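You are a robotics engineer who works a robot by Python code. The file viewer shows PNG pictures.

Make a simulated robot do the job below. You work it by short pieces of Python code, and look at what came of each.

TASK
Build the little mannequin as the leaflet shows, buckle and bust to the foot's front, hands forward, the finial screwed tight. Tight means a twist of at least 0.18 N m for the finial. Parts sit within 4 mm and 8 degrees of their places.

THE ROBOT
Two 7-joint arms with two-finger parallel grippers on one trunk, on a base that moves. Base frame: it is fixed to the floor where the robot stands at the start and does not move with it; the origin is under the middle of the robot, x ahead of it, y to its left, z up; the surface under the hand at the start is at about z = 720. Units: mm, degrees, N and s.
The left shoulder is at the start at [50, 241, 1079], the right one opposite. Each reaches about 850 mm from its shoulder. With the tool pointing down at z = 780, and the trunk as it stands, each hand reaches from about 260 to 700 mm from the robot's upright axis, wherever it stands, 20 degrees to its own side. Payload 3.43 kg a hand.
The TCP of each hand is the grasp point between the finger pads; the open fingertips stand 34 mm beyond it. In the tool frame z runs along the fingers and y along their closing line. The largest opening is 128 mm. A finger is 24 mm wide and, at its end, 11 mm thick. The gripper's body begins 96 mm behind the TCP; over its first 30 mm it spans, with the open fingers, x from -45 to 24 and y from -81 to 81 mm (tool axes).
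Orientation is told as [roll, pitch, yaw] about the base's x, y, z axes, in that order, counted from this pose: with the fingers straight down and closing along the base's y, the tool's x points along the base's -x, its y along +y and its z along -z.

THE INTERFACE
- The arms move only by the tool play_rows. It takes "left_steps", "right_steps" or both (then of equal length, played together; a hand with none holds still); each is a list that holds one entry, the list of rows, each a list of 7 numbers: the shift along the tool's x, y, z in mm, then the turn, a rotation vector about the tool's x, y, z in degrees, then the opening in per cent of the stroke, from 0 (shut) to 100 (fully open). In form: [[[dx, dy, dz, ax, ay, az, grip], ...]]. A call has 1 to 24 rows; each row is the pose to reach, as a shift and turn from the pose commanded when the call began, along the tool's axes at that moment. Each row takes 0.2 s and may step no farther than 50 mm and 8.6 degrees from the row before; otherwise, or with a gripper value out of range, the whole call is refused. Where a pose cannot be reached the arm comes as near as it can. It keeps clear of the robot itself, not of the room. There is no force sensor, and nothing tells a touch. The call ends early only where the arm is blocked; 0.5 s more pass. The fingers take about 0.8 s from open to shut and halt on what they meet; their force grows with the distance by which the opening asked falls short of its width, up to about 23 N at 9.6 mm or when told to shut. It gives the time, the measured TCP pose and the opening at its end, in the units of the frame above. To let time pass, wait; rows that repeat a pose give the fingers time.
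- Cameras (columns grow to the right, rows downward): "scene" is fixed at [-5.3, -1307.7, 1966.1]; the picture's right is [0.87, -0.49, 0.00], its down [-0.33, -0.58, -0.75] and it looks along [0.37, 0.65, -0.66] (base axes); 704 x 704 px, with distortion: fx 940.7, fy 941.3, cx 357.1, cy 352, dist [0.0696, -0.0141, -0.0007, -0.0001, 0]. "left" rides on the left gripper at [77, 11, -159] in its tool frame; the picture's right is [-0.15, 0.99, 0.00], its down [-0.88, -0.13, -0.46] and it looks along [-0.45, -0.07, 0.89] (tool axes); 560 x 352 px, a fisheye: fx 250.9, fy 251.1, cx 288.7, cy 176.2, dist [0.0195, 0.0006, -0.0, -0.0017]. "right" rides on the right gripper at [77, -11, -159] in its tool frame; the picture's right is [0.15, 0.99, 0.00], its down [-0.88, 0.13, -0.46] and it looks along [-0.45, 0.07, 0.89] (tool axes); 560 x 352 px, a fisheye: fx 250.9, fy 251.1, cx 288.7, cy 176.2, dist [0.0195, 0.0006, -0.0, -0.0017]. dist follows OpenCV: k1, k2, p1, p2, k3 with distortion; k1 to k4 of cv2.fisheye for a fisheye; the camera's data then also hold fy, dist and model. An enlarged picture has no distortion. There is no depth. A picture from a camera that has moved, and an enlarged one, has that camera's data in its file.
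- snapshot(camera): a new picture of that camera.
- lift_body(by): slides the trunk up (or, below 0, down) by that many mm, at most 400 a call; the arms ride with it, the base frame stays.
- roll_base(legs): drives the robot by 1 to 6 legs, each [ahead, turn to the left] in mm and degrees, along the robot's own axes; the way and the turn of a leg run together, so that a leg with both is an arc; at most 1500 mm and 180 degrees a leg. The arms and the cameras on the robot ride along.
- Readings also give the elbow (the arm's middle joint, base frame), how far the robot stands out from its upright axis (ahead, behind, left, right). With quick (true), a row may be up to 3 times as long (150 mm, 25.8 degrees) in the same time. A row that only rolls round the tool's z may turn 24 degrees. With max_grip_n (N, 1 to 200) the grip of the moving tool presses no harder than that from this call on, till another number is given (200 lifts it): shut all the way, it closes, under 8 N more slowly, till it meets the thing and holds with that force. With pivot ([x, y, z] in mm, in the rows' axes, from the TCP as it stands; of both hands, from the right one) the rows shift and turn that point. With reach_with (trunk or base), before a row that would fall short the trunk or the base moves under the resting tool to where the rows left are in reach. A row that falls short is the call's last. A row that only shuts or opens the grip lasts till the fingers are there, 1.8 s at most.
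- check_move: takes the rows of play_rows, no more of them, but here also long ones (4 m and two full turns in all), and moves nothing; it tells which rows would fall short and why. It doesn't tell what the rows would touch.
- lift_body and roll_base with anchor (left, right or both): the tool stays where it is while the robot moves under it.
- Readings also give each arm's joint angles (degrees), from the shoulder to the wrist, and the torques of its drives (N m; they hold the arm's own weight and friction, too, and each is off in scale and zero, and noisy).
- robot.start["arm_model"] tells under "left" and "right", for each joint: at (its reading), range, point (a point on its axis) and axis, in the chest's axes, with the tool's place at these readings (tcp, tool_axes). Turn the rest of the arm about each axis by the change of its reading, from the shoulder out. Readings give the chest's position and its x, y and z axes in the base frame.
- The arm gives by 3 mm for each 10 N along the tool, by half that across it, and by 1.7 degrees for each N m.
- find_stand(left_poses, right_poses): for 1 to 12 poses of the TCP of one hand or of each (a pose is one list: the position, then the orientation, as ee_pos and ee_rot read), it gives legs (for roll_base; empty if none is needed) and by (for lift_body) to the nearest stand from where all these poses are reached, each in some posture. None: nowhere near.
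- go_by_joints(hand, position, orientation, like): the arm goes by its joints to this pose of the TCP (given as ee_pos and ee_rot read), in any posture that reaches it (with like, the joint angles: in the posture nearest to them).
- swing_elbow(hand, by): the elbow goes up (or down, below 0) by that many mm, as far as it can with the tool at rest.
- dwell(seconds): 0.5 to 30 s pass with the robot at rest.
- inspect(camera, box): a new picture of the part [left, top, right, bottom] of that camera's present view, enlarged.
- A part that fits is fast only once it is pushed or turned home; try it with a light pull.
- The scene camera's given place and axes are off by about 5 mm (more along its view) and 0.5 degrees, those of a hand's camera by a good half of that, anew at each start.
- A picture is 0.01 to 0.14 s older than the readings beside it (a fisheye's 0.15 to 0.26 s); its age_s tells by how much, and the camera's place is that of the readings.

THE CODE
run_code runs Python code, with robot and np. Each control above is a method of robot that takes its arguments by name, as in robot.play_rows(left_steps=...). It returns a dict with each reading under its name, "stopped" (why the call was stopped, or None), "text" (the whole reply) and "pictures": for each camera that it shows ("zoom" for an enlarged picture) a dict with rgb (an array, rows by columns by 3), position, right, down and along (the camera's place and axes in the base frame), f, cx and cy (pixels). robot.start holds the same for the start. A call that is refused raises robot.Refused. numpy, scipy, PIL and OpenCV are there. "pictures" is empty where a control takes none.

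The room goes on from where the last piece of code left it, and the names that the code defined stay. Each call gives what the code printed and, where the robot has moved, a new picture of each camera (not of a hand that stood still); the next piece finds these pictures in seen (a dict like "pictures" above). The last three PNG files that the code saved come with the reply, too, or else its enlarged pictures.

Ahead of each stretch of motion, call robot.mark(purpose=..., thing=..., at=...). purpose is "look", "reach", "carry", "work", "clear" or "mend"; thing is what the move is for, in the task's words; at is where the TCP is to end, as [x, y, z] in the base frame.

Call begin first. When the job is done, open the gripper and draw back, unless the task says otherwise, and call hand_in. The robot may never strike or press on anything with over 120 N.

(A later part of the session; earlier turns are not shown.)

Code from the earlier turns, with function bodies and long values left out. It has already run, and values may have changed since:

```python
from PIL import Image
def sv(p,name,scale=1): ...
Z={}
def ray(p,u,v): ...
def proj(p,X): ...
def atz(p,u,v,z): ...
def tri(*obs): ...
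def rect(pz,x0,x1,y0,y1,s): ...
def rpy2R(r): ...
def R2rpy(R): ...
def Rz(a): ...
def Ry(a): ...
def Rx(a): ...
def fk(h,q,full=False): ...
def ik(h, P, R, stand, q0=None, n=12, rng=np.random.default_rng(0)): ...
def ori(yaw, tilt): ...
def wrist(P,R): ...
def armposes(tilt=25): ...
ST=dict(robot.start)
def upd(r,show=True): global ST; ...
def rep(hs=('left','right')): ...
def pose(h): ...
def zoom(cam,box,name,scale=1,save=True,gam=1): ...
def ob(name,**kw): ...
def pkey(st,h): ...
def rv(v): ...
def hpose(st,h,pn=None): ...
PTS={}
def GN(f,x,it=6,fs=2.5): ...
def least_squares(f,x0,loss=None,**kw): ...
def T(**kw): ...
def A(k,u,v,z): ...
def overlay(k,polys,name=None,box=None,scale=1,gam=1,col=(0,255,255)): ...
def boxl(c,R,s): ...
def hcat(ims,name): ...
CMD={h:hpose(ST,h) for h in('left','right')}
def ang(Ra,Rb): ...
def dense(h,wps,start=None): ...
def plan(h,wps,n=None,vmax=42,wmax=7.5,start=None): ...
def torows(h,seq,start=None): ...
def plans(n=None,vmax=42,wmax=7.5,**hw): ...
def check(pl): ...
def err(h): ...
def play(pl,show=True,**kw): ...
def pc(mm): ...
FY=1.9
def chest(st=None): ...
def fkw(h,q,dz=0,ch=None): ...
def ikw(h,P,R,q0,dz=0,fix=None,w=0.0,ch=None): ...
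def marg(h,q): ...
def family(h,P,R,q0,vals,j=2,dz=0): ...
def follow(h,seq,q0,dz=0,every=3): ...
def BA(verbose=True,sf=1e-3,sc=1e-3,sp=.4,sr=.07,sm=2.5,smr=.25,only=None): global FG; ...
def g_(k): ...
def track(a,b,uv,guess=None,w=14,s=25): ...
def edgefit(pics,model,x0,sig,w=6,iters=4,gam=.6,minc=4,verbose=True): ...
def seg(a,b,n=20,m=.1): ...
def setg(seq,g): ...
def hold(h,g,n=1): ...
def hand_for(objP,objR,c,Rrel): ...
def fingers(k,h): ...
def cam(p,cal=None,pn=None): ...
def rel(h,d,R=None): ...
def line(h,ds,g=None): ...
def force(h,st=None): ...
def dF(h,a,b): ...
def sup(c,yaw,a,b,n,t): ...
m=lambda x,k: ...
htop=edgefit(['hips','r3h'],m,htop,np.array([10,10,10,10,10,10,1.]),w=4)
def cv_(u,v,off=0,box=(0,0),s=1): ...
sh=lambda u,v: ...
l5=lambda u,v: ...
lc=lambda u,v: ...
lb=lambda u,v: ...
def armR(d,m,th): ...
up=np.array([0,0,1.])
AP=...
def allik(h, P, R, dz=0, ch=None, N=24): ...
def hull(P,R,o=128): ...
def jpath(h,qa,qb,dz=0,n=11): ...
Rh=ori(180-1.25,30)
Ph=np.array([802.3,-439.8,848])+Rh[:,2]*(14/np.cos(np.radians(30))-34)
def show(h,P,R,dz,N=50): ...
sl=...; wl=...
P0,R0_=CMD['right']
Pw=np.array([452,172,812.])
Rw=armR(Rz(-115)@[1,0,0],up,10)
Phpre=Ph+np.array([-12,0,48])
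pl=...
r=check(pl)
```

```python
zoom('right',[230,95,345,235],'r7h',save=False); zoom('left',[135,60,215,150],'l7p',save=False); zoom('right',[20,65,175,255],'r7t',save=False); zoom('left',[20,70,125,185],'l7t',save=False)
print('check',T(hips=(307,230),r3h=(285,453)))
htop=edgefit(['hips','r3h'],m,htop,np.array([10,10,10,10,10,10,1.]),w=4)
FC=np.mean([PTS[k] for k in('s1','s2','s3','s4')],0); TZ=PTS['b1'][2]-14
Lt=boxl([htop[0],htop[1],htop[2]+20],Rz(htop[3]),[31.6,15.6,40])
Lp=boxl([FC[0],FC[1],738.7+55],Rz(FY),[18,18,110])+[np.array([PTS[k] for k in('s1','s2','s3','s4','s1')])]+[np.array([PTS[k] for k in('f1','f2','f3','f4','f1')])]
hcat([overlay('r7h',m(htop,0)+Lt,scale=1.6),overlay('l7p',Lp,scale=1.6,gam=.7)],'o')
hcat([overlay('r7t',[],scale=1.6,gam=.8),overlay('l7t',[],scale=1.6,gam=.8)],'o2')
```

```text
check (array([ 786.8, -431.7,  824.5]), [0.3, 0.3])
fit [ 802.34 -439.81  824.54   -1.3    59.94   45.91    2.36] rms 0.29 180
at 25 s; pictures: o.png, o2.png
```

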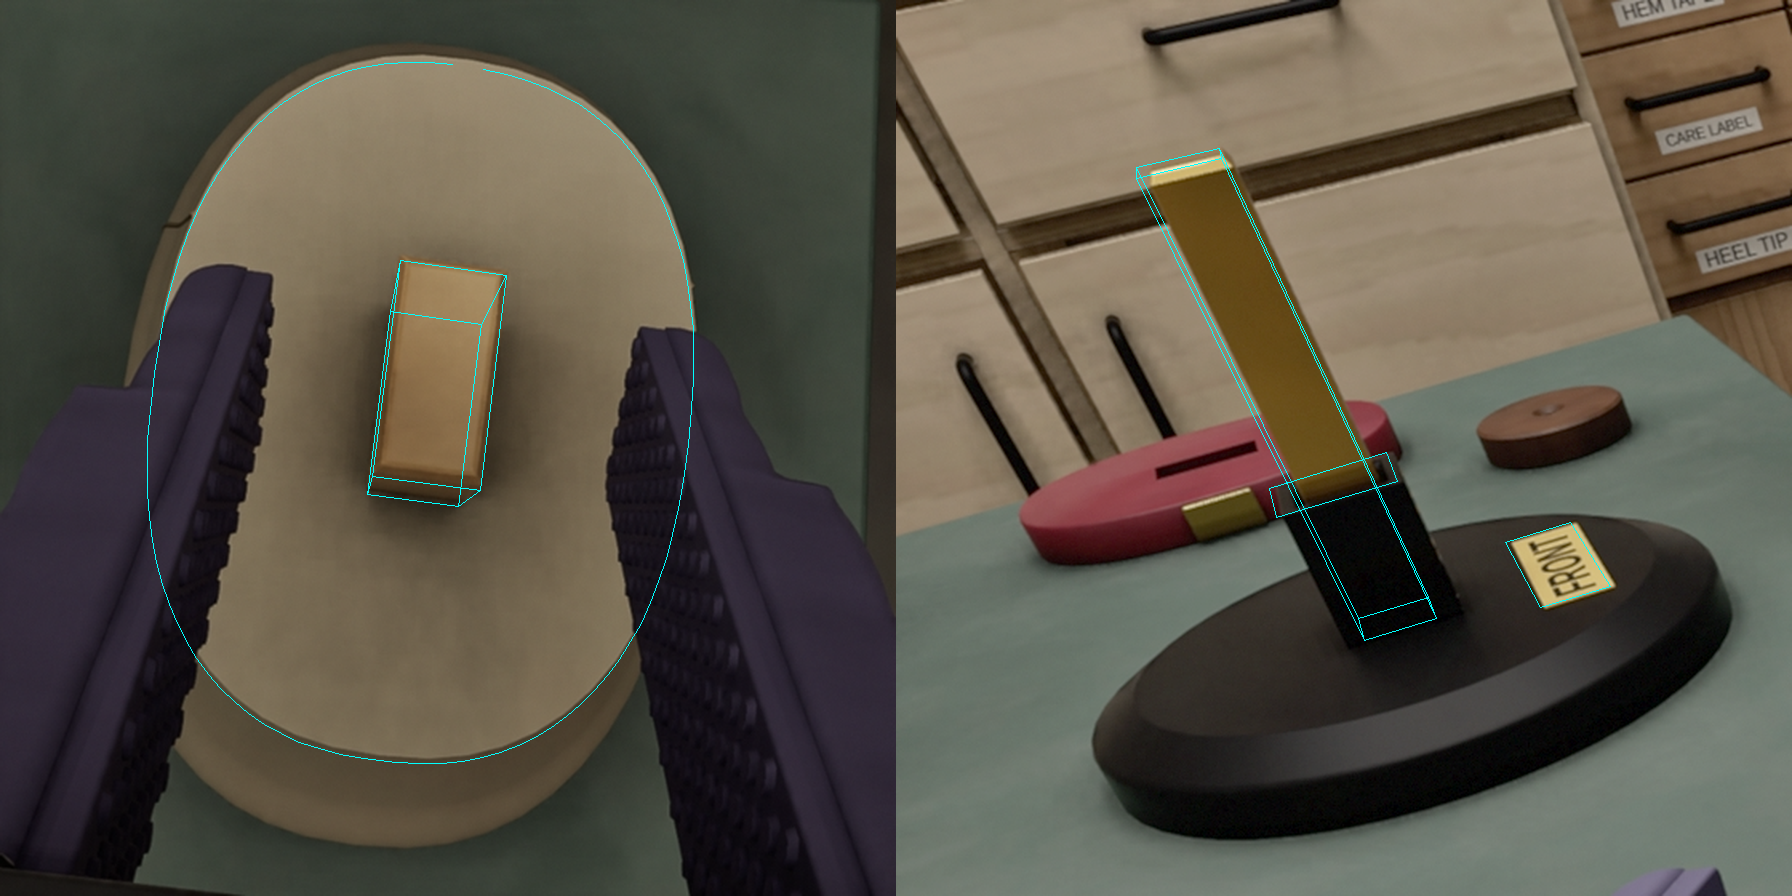

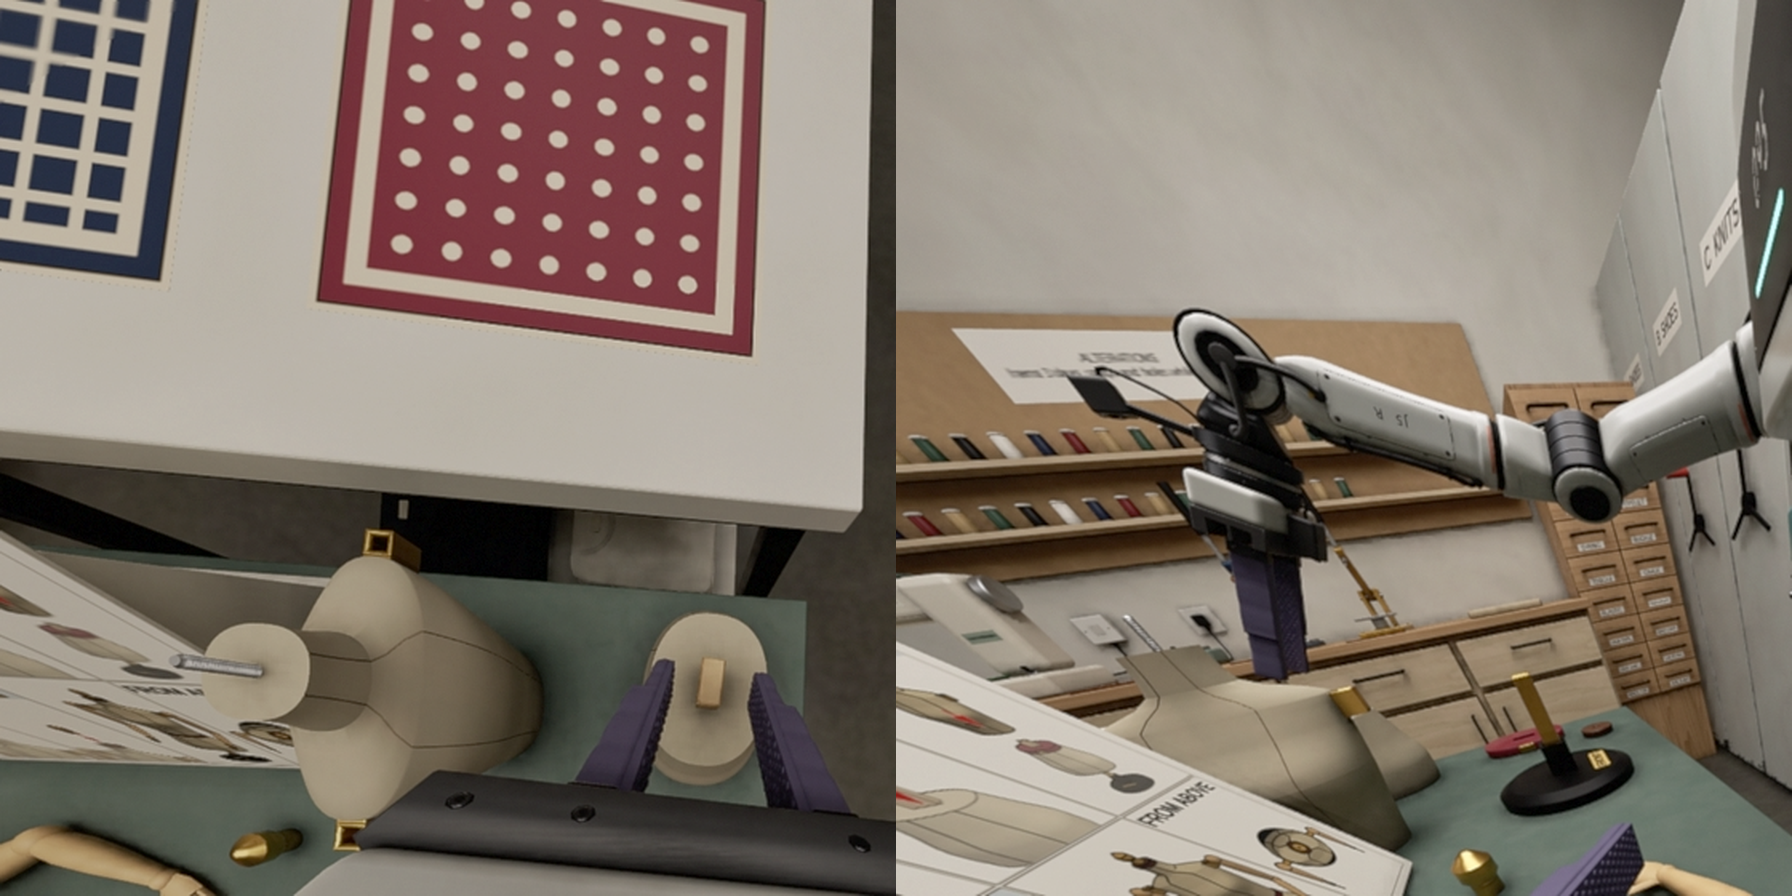

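```python
Ph=np.array([htop[0]+.3,htop[1],848])+Rh[:,2]*(14/np.cos(np.radians(30))-34)
play({'right':plan('right',[(Ph,Rh)],n=5)})
play({'right':hold('right',0)})
zoom('right',[215,85,355,240],'r8h',save=False)
P,R=hpose(ST,'right'); st_h=dict(ST)
hips_c=R.T@(np.array([htop[0],htop[1],htop[2]])-P); hips_R=R.T@Rz(htop[3]); print(hips_c)
overlay('r8h',m(htop,0)+Lt,'o',scale=1.6)
```

```text
right [794.1, -439.2, 863.5] [0.1, 29.9, 178.6] open 46.4 q [75.8, 16.6, -53.5, 46.2, -125.9, 72.6, 5.8] tq [18.33, 0.19, 5.88, 4.81, -0.16, -0.54, 0.04]
t 26.7 base [138.7, -35.1, -17.2] chest [143.7, -39.9, 1077.2]
right meas-cmd [0.4 0.4 0.1] [-0.08  0.1  -0.2 ]
right [794.2, -438.9, 863.7] [0.2, 29.9, 178.7] open 15.8 q [75.8, 16.6, -53.5, 46.3, -125.9, 72.6, 5.9] tq [18.48, 0.42, 5.85, 4.6, -0.31, -0.44, 0.08]
t 27.7 base [138.7, -35.1, -17.2] chest [143.7, -39.8, 1077.2]
right meas-cmd [0.5 0.7 0.3] [-0.17  0.1  -0.15]
[-12.44   0.59  38.02]
at 28 s; pictures: scene, right, o.png
```

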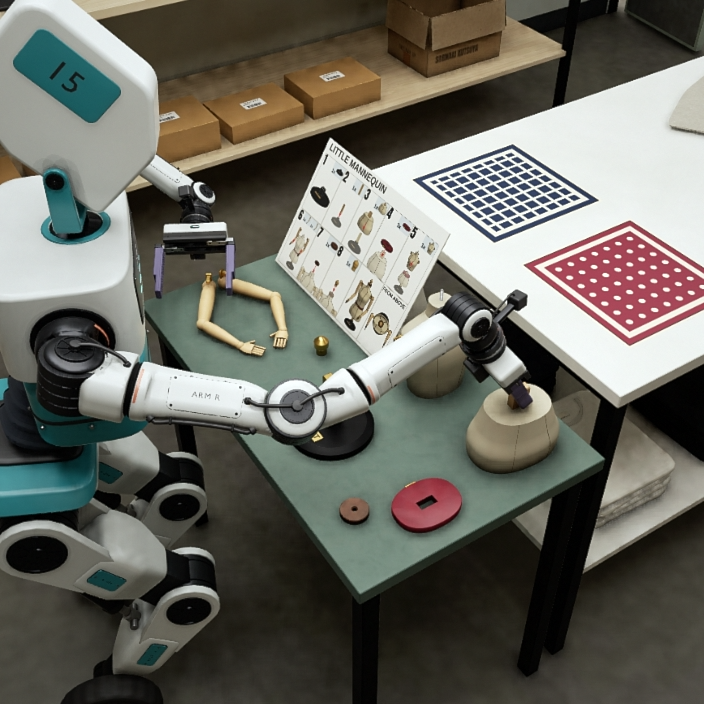

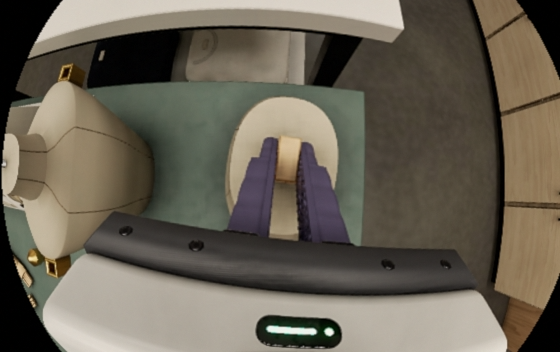

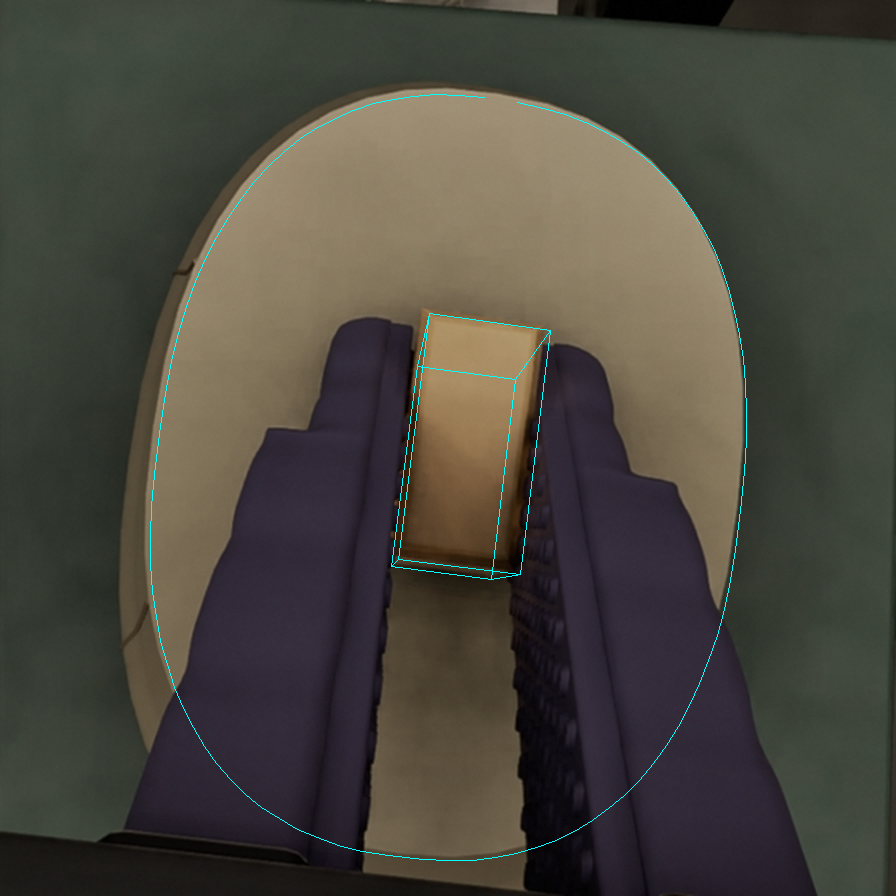

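```python
hips_c=hips_c+hips_R@[0.6,0,0]; hips_c[1]=0
Pi,Ri=hand_for([FC[0]-.8,FC[1],849+16+105],Rz(FY+90),hips_c,hips_R); print(Pi,R2rpy(Ri))
pl=plans(right=[(Ph+[-8,0,45],Rh),([640,-400,985],ori(-135,30)),(Pi+[8,-25,6],ori(-97,30)),(Pi,Ri)],vmax=30,wmax=6.5)
print([(P+R@hips_c-[0,0,105]).round(0).tolist() for P,R,g in pl['right'][::2]])
r=check(pl)
if 'every row' in r['text']:
    robot.mark(purpose='carry',thing='hips',at=[float(a) for a in Pi-[0,0,66]])
    play(pl)
    zoom('right',[215,85,355,240],'r9h',save=False); zoom('left',[115,20,215,120],'l9p',save=False); zoom('scene',[275,290,415,430],'s9',save=False)
    P,R=hpose(ST,'right'); C_=P+R@hips_c; Rr=R@hips_R
    def hipsL(C_,Rr): return [C_+(Rr@sup([0,0,0],0,*htop[4:7],np.arange(0,361,4.)).T).T,C_+(Rr@sup([0,0,-105],0,83,57.5,2.36,np.arange(0,361,4.)).T).T]+boxl(C_+Rr@[0,0,20],Rr,[31.6,15.6,40])
    L=hipsL(C_,Rr); print('bottom',C_+Rr@[0,0,-105],FC)
    hcat([overlay('r9h',L,scale=1.2),overlay('l9p',L+Lp,scale=1.2,gam=.7),overlay('s9',L+Lp,gam=.7)],'o')
```

```text
[ 539.32 -253.83 1009.16] [  0.2  29.9 -88.1]
[[801.0, -440.0, 729.0], [783.0, -439.0, 781.0], [741.0, -429.0, 808.0], [705.0, -417.0, 822.0], [669.0, -404.0, 833.0], [632.0, -384.0, 846.0], [595.0, -345.0, 859.0], [564.0, -299.0, 869.0], [544.0, -259.0, 869.0], [539.0, -245.0, 865.0]]
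19 rows: every row is in reach
right [539.7, -253.3, 1009.7] [0.0, 29.8, -88.3] open 15.8 q [83.8, 33.7, -55.6, 92.1, -70.7, 101.1, -44.5] tq [15.13, 0.35, 10.1, 1.0, 0.76, -0.55, 0.03]
t 32.5 base [138.7, -35.1, -17.2] chest [144.1, -39.4, 1078.6]
right meas-cmd [0.4 0.5 0.5] [-0.11  0.17 -0.1 ]
bottom [ 539.13 -244.8   865.53] [ 539.96 -245.07  774.49]
at 33 s; pictures: scene, right
```

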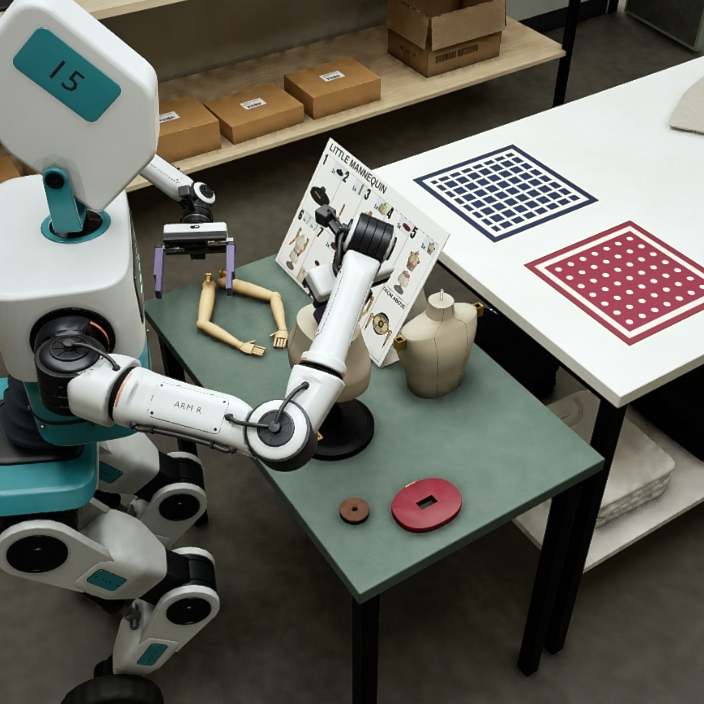

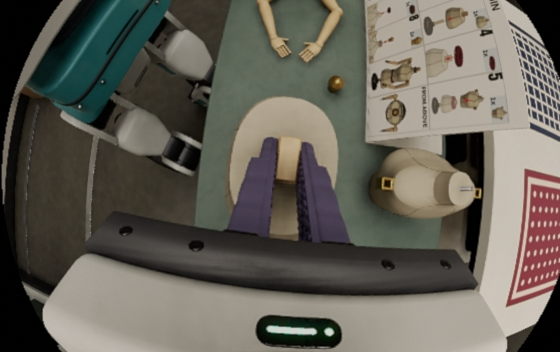

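View /workdir/runs/start0/o.png

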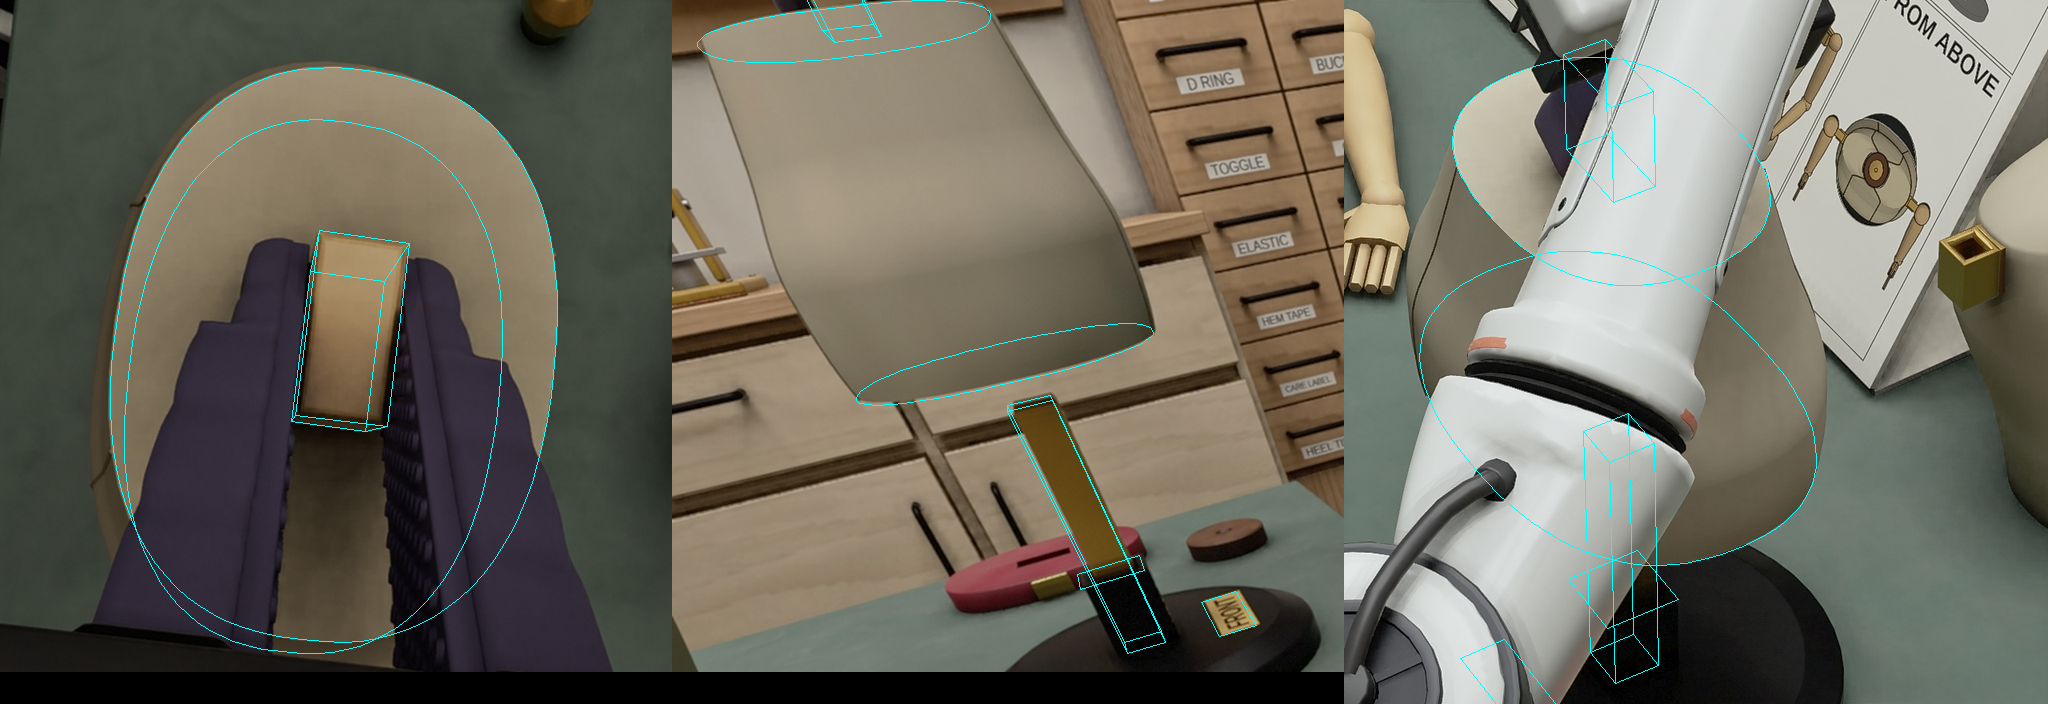

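```python
zoom('right',[365,125,495,245],'r9t',save=False); zoom('right',[305,55,365,115],'r9f',save=False); zoom('right',[245,0,355,80],'r9a',save=False)
free=dict(ST)
play({'right':line('right',[[0,0,-5],[0,-.3,-12],[0,-.3,-18],[0,-.3,-24]])}); print('F',dF('right',free,ST))
if err('right')[0][2]<2:
    play({'right':line('right',[[0,0,-8],[0,0,-18],[0,0,-27],[0,0,-33],[0,0,-37]])}); print('F',dF('right',free,ST))
```

```text
right [538.4, -252.5, 986.0] [0.0, 29.9, -88.3] open 15.8 q [80.9, 34.9, -56.4, 94.1, -72.4, 99.0, -45.6] tq [15.43, -0.55, 9.82, 0.54, 0.82, -0.45, 0.02]
t 33.7 base [138.7, -35.1, -17.2] chest [144.1, -39.5, 1078.6]
right meas-cmd [-0.9  1.6  0.8] [-0.01  0.17 -0.1 ]
F [ 0.4 -0.1  0.3]
right [539.0, -253.3, 958.6] [0.4, 30.1, -88.0] open 15.8 q [77.5, 36.1, -57.2, 95.7, -74.4, 96.3, -47.4] tq [6.9, 0.56, 0.89, 0.92, -1.25, 0.43, -0.03]
t 34.9 base [138.6, -35.1, -17.2] chest [142.1, -39.4, 1079.5]
right meas-cmd [-0.3  0.8 10.4] [ 0.21 -0.17  0.  ]
F [-2.8 -3.3 24.1]
at 35 s; pictures: scene, right, 135_zoom.png, 136_zoom.png, 137_zoom.png
```

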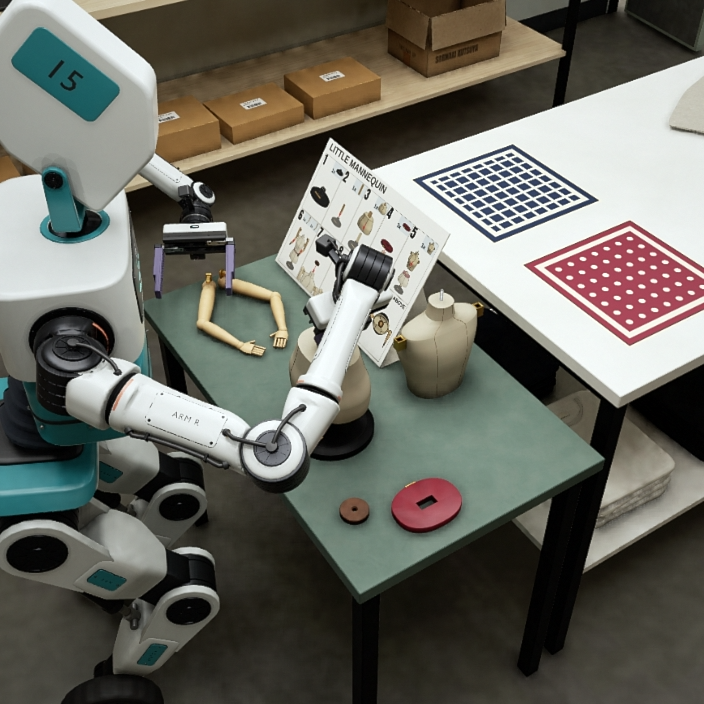

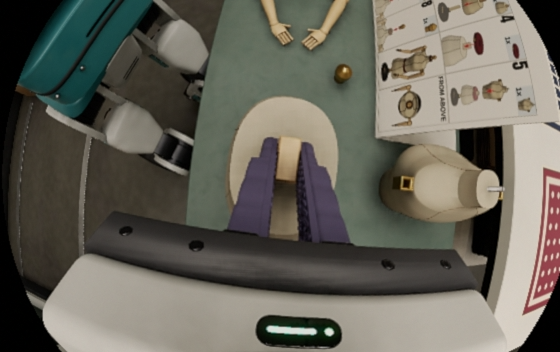

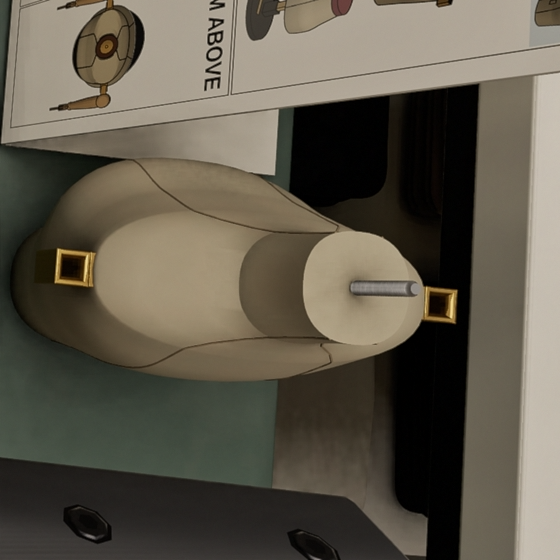

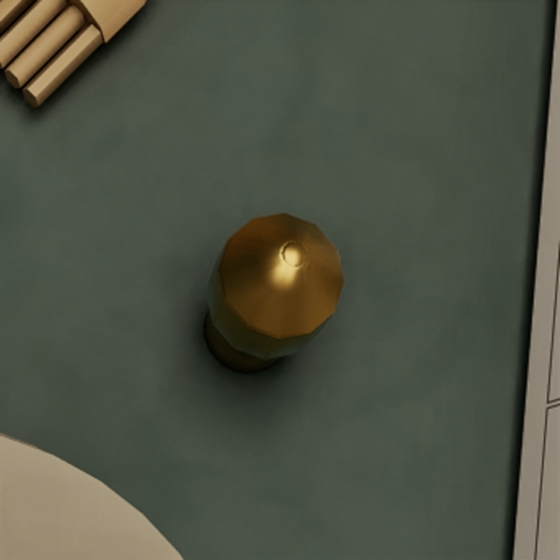

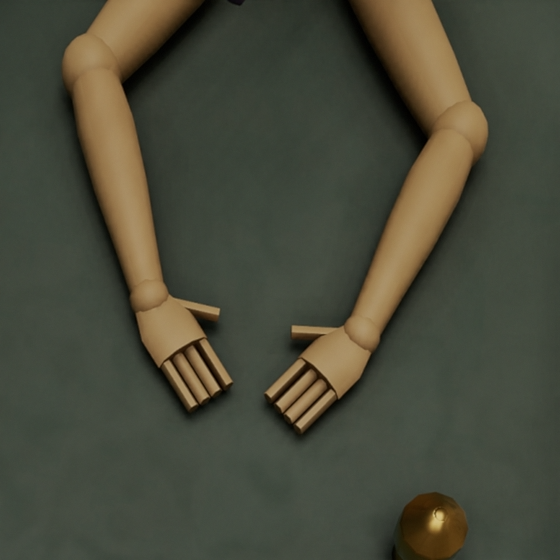

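```python
def rectk(k,x0,x1,y0,y1,s): return rect(Z[k],x0,x1,y0,y1,s)
a=rectk('leaf3',246,326,165,296,9); b=rectk('leaf2',326,406,60,165,9)
hcat([Image.fromarray(a),Image.fromarray(b)],'o')
print([np.linalg.norm((A('foot',u,v,TZ+8)-FC)[:2]).round(1) for u,v in [(72,365),(583,365),(330,531)]],np.linalg.norm((A('foot',330,562,TZ)-FC)[:2]))
ob('stud',r9t=(412.5,289.5)); ob('tsock',r9t=(74,267)); ob('tsock2',r9t=(441,305),torso=(546,150)); ob('lf1',r9t=(10,127))
print(T(r9t=(412.5,289.5),torso=(334,58)),T(r9t=(74,267),torso=(87,345)),T(r9t=(441,305),torso=(546,150)),T(r9t=(353,288),torso=(329,120)))
```

```text
[np.float64(79.7), np.float64(79.6), np.float64(73.9)] 79.19613323175003
(array([ 775. , -231.7,  942. ]), [0.2, 0.2]) (array([ 687.2, -236.3,  867.6]), [0.3, 0.3]) (array([ 865.1, -226.1,  867.4]), [0.4, 0.4]) (array([ 775.1, -231.5,  917.7]), [0.3, 0.3])
at 35 s; pictures: o.png
```

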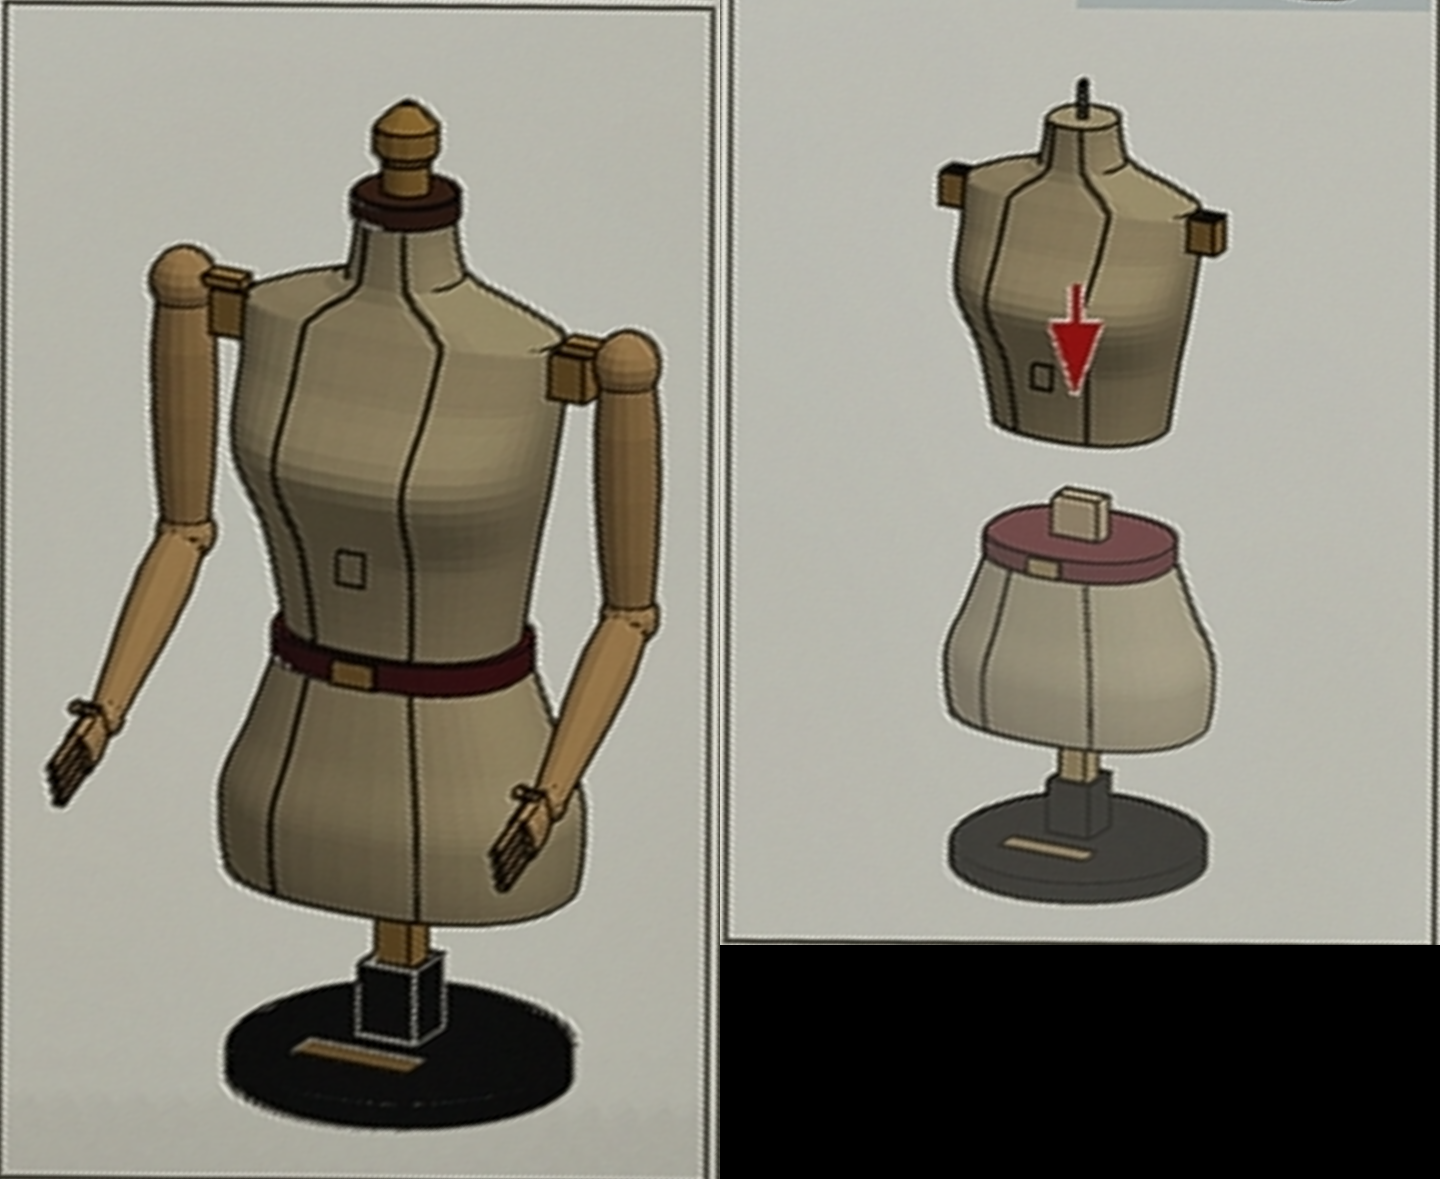

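```python
bc=np.mean([PTS[k] for k in('b1','b2','b3','b4')],0); e=(PTS['b2']-PTS['b1']+PTS['b3']-PTS['b4'])/2; e2=(PTS['b1']-PTS['b4']+PTS['b2']-PTS['b3'])/2
print(bc,np.degrees(np.arctan2(e[1],e[0])),np.degrees(np.arctan2(e2[1],e2[0]))-90,np.linalg.norm(e),np.linalg.norm(e2))
def mb(x,k):
    t={'belt':np.arange(-20,140,4.),'s3a':np.arange(-20,140,4.),'r3d':np.arange(-100,70,4.),'r1':np.arange(-50,70,4.)}[k]
    t=t[(np.abs(t-90)>14)]
    L=[sup([x[0],x[1],x[2]],x[3],x[4],x[5],x[6],t)]
    if k in('belt',): L.append(sup([x[0],x[1],x[2]-14],x[3],x[4],x[5],x[6],np.arange(170,310,4.)))
    return L
bt=edgefit(['belt','r3d','r1'],mb,np.r_[bc,3,62,48,2.36],np.array([.5,.5,.5,3,5,5,.1]),w=8)
print('buckle',[(Rz(-bt[3])@(T(belt=a,r3d=b)[0]-bc)).round(1) for a,b in [((352,310),(1623-1120,348)),((402,285),(1629-1120,406))]])
Lb=[sup(bt[:3],*bt[3:],np.arange(0,361,4.)),sup(bt[:3]-[0,0,14],*bt[3:],np.arange(0,361,4.))]
hcat([overlay('belt',Lb,box=(260,240,660,560),scale=2),overlay('r3d',Lb,scale=1.4)],'o')
```

```text
[ 593.72 -485.76  733.61] 3.4994965190371308 2.956972086297071 33.211224991521235 17.303277279906936
fit [ 593.49 -485.52  733.5     2.86   60.32   46.4     2.35] rms 0.27 147
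buckle [array([-9.3, 50.6, -4. ]), array([11. , 50.1, -3.2])]
at 35 s; pictures: o.png
```

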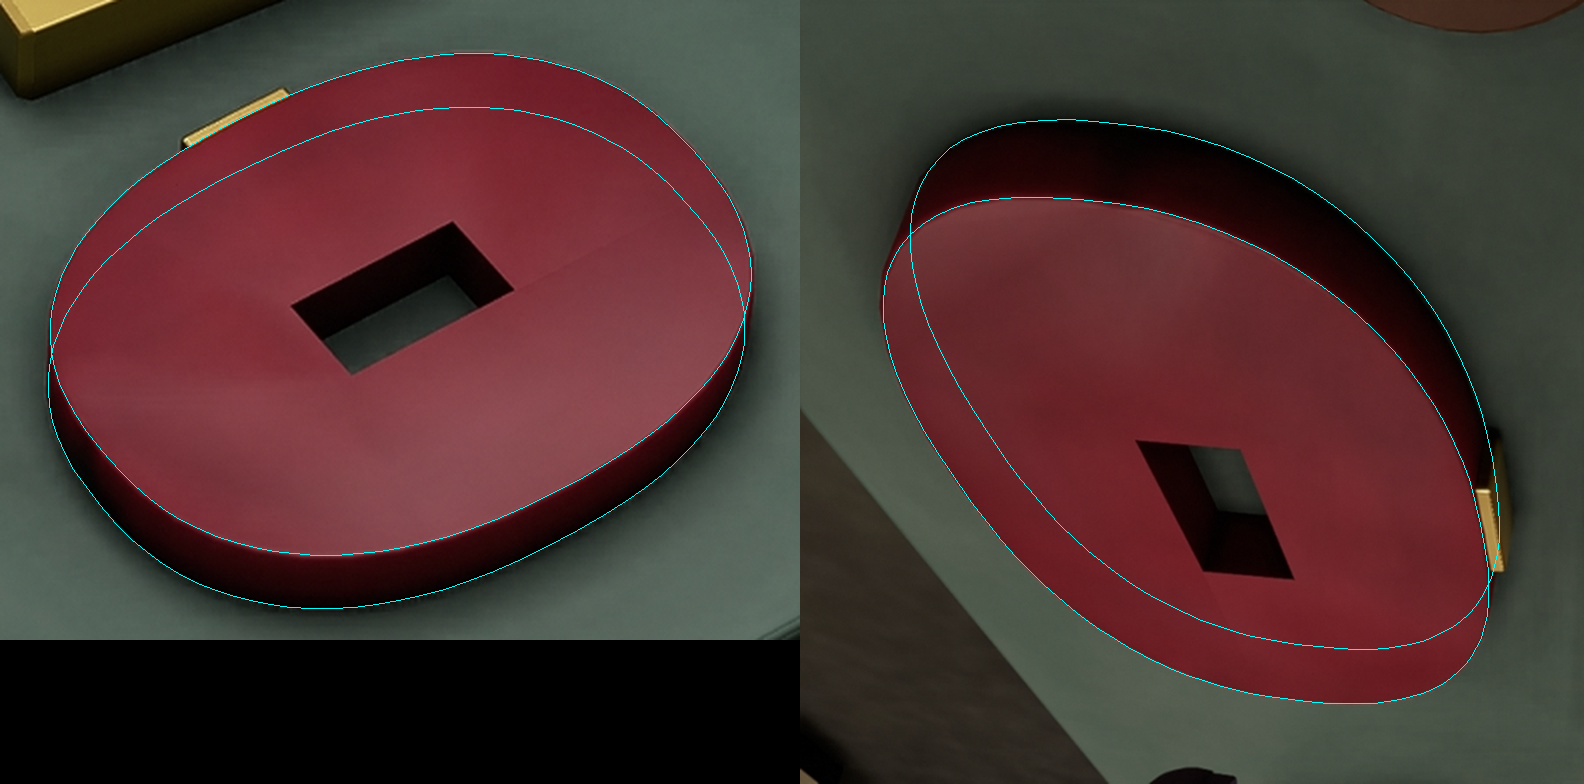

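```python
robot.mark(purpose='clear',thing='hips',at=[539,-285,1005])
play({'right':line('right',[[0,0,9.5]],0)+line('right',[[0,0,9.5]],pc(50))})
assert ST['right_opening']>35
zoom('right',[215,85,355,240],'r10h',save=False)
P0,R0_=CMD['right']
Rb=ori(180+bt[3],0); Pb=np.r_[bt[:2],TZ+2.2+33.5]+Rz(bt[3])@[0,1,0]
seq=plan('right',[(P0+[0,-28,42],R0_,pc(80)),([575,-430,930],ori(-140,12),pc(118)),(Pb+[0,0,55],Rb),(Pb+[0,0,20],Rb)])
def dist_h(P,R,o):
    H=hull(P,R,o); Q=H-[FC[0],FC[1],0]; rr=(np.abs(Q[:,0]/63)**2.4+np.abs(Q[:,1]/88)**2.4)**(1/2.4)
    return int(np.maximum((rr-1)*70,H[:,2]-920).min())
print([dist_h(P,R,g*1.28) for P,R,g in seq]); follow('right',seq,ST['right_joint angles'],every=4)
r=check({'right':seq})
if 'every row' in r['text']:
    robot.mark(purpose='reach',thing='belt',at=[float(a) for a in Pb])
    play({'right':seq})
    zoom('right',[195,80,385,240],'r10b',save=False); zoom('scene',[275,290,415,430],'s10',save=False); zoom('left',[115,20,215,120],'l10',save=False)
    hcat([overlay('r10b',Lb+fingers('r10b','right'),scale=1.4),overlay('s10',[],gam=.8)],'o')
```

```text
right [539.1, -253.1, 956.3] [0.2, 29.8, -88.2] open 49.8 q [77.7, 36.1, -57.3, 96.1, -74.5, 96.6, -46.9] tq [14.06, 0.22, 8.37, 0.94, 0.48, -0.27, 0.01]
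t 35.8 base [138.7, -35.1, -17.2] chest [143.5, -38.6, 1077.6]
right meas-cmd [-0.2  1.  -1.4] [-0.1 -0.  -0.1]
[13, 44, 38, 32, 24, 20, 15, 11, 17, 24, 33, 41, 49, 52, 57, 57, 57, 57]
0 [ 539. -260.  969.] [ 79.  36. -57.  95. -73.  98. -48.] e 0.0 m 17 elb [ 316. -522. 1039.]
4 [ 552. -359.  980.] [ 83.  45. -57.  91. -78. 102. -41.] e 0.0 m 13 elb [ 281. -549. 1058.]
8 [ 571. -416.  943.] [ 83.  47. -62.  91. -89.  99. -21.] e 0.0 m 16 elb [ 270. -555. 1059.]
12 [ 586. -462.  888.] [ 81.  44. -68.  82. -98.  99.  -1.] e 0.0 m 16 elb [ 283. -547. 1049.]
16 [ 593. -485.  783.] [  73.   40.  -73.   72. -104.   92.   10.] e 0.0 m 23 elb [ 296. -531. 1012.]
17 [ 593. -485.  775.] [  73.   40.  -73.   71. -104.   91.   10.] e 0.0 m 24 elb [ 296. -530. 1009.]
18 rows: every row is in reach
right [594.1, -484.2, 775.5] [0.0, 0.0, -177.1] open 117.6 q [72.2, 39.5, -71.9, 71.6, -104.9, 91.7, 9.7] tq [14.83, 1.51, 8.14, 2.34, -0.15, 0.02, 0.09]
t 39.8 base [138.7, -35.1, -17.2] chest [143.6, -38.6, 1077.7]
right meas-cmd [0.7 0.3 0.3] [0.   0.   0.04]
at 40 s; pictures: scene, right, o.png
```

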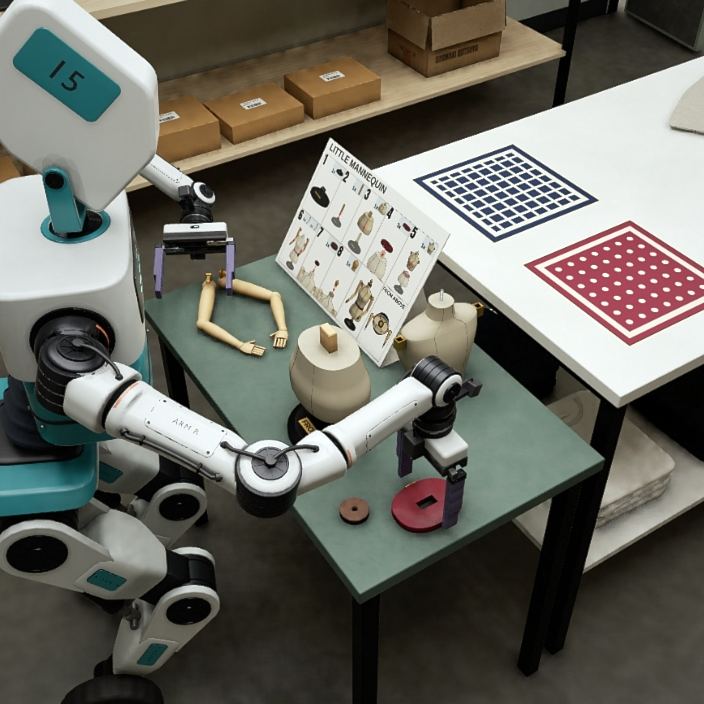

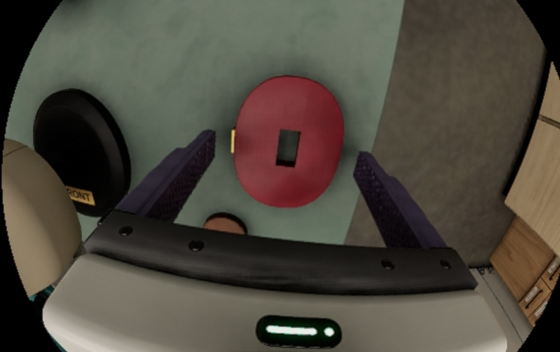

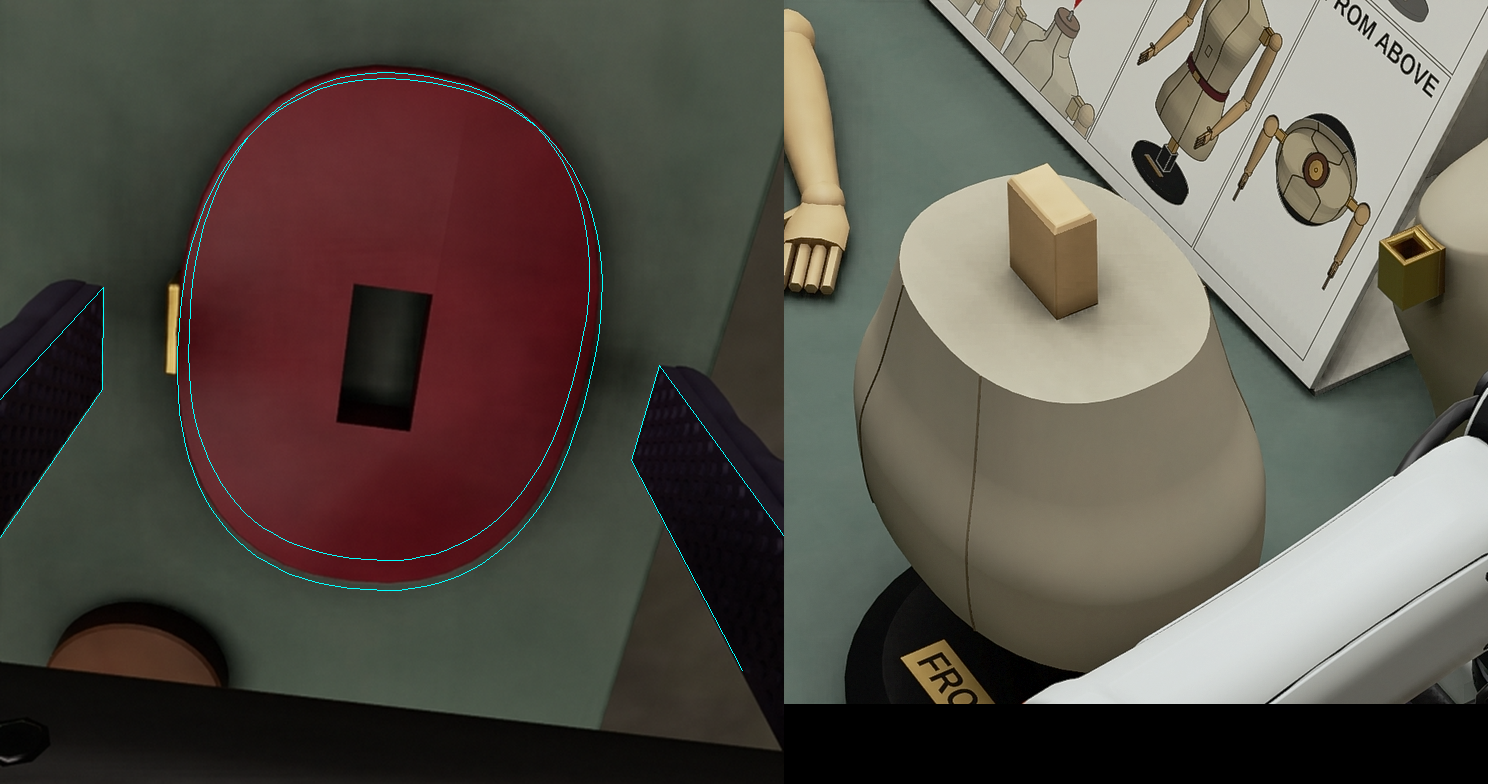

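```python
c14=lambda u,v:cv_(u,v,0,(0,0),1.4)
ob('b2',r10b=c14(353,284)); ob('b3',r10b=c14(432,294)); ob('b4',r10b=c14(411,431)); ob('b1',r10b=c14(337,422))
c16=lambda u,v,o=0:cv_(u,v,o,(0,0),1.6)
ob('f1',l7p=c16(1615,587,896)); ob('f2',l7p=c16(1545,608,896)); ob('f3',l7p=c16(1511,542,896)); ob('f4',l7p=c16(1578,523,896))
ob('stud',r7t=c16(176,661)); ob('tsock2',r7t=c16(378,542)); ob('fin',leaf3=(211,567),r5fin=(268,225),r9f=(292,253))
BA(sm=4,smr=.35,sp=.5,sr=.08,only=['s1','b1','stud','tsock','tsock2','fin'])
def mh(x,k):
    t={'s10':np.arange(0,360,4.),'r10h':np.r_[np.arange(-60,60,4.)],'l10':np.arange(-80,80,4.)}[k]
    Rr=rv([x[4],x[5],0])@Rz(x[3]); return [x[:3]+(Rr@sup([0,0,0],0,*htop[4:7],t).T).T]
hp=edgefit(['s10','r10h','l10'],mh,np.array([539.5,-245,918,91.9,0,0]),np.array([5,5,5,3,1,1]),w=8)
Rr=rv([hp[4],hp[5],0])@Rz(hp[3]); L=hipsL(hp[:3],Rr)
hcat([overlay('r10h',L),overlay('l10',L,gam=.7),overlay('s10',L,gam=.8)],'o')
```

```text
cost 38.7 372
scene [-1.87 -2.37  7.45 -0.19 -0.06  0.26  0.   -0.   -0.  ] +- [2.01 1.53 2.14 0.06 0.07 0.05 0.   0.   0.  ]
left [-6.89  1.24  5.37  0.16 -0.13  0.04  0.   -0.   -0.  ] +- [0.48 0.39 0.48 0.09 0.11 0.07 0.   0.   0.  ]
right [-2.06  0.77  2.74 -0.14  0.19 -0.02  0.   -0.   -0.  ] +- [0.41 0.36 0.43 0.08 0.09 0.06 0.   0.   0.  ]
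fg [11.5   0.45 33.33]
[('left', [-0.38, -0.01, -0.13, -0.01, 0.02, 0.02]), ('left', [0.33, -0.03, 0.1, -0.02, -0.01, 0.07]), ('left', [0.02, 0.12, 0.24, 0.0, -0.03, 0.01]), ('left', [-0.0, 0.0, 0.0, -0.0, -0.0, 0.0]), ('left', [0.33, 0.42, 0.18, 0.05, -0.04, -0.02]), ('right', [0.0, -0.11, -0.53, -0.0, 0.04, 0.04]), ('right', [-0.0, -0.0, 0.0, -0.0, -0.0, -0.0]), ('right', [0.5, -0.31, 0.11, -0.02, -0.03, -0.06]), ('right', [-0.13, -0.08, -0.65, -0.03, 0.04, 0.03]), ('right', [0.13, 0.64, 0.46, 0.05, 0.0, -0.01]), ('right', [-0.38, -0.49, 0.19, -0.01, 0.01, -0.01]), ('right', [-0.39, -0.08, -0.11, -0.01, 0.0, 0.03])]
s1 [ 525.4 -231.1  774.6] [0.4 0.4 0.6]
b1 [ 577.3 -477.7  733.2] [0.4 0.4 0.6]
stud [ 774.4 -232.5  943.6] [0.6 0.6 0.6]
tsock [ 686.6 -237.4  869.4] [0.5 0.4 0.7]
tsock2 [ 864.1 -227.2  869.4] [0.9 0.9 1.1]
fin [622.1 -51.5 761.6] [0.6 1.2 1.4]
big []
fit [ 539.37 -245.13  920.14   90.63   -0.09   -0.22] rms 0.45 166
at 40 s; pictures: o.png
```

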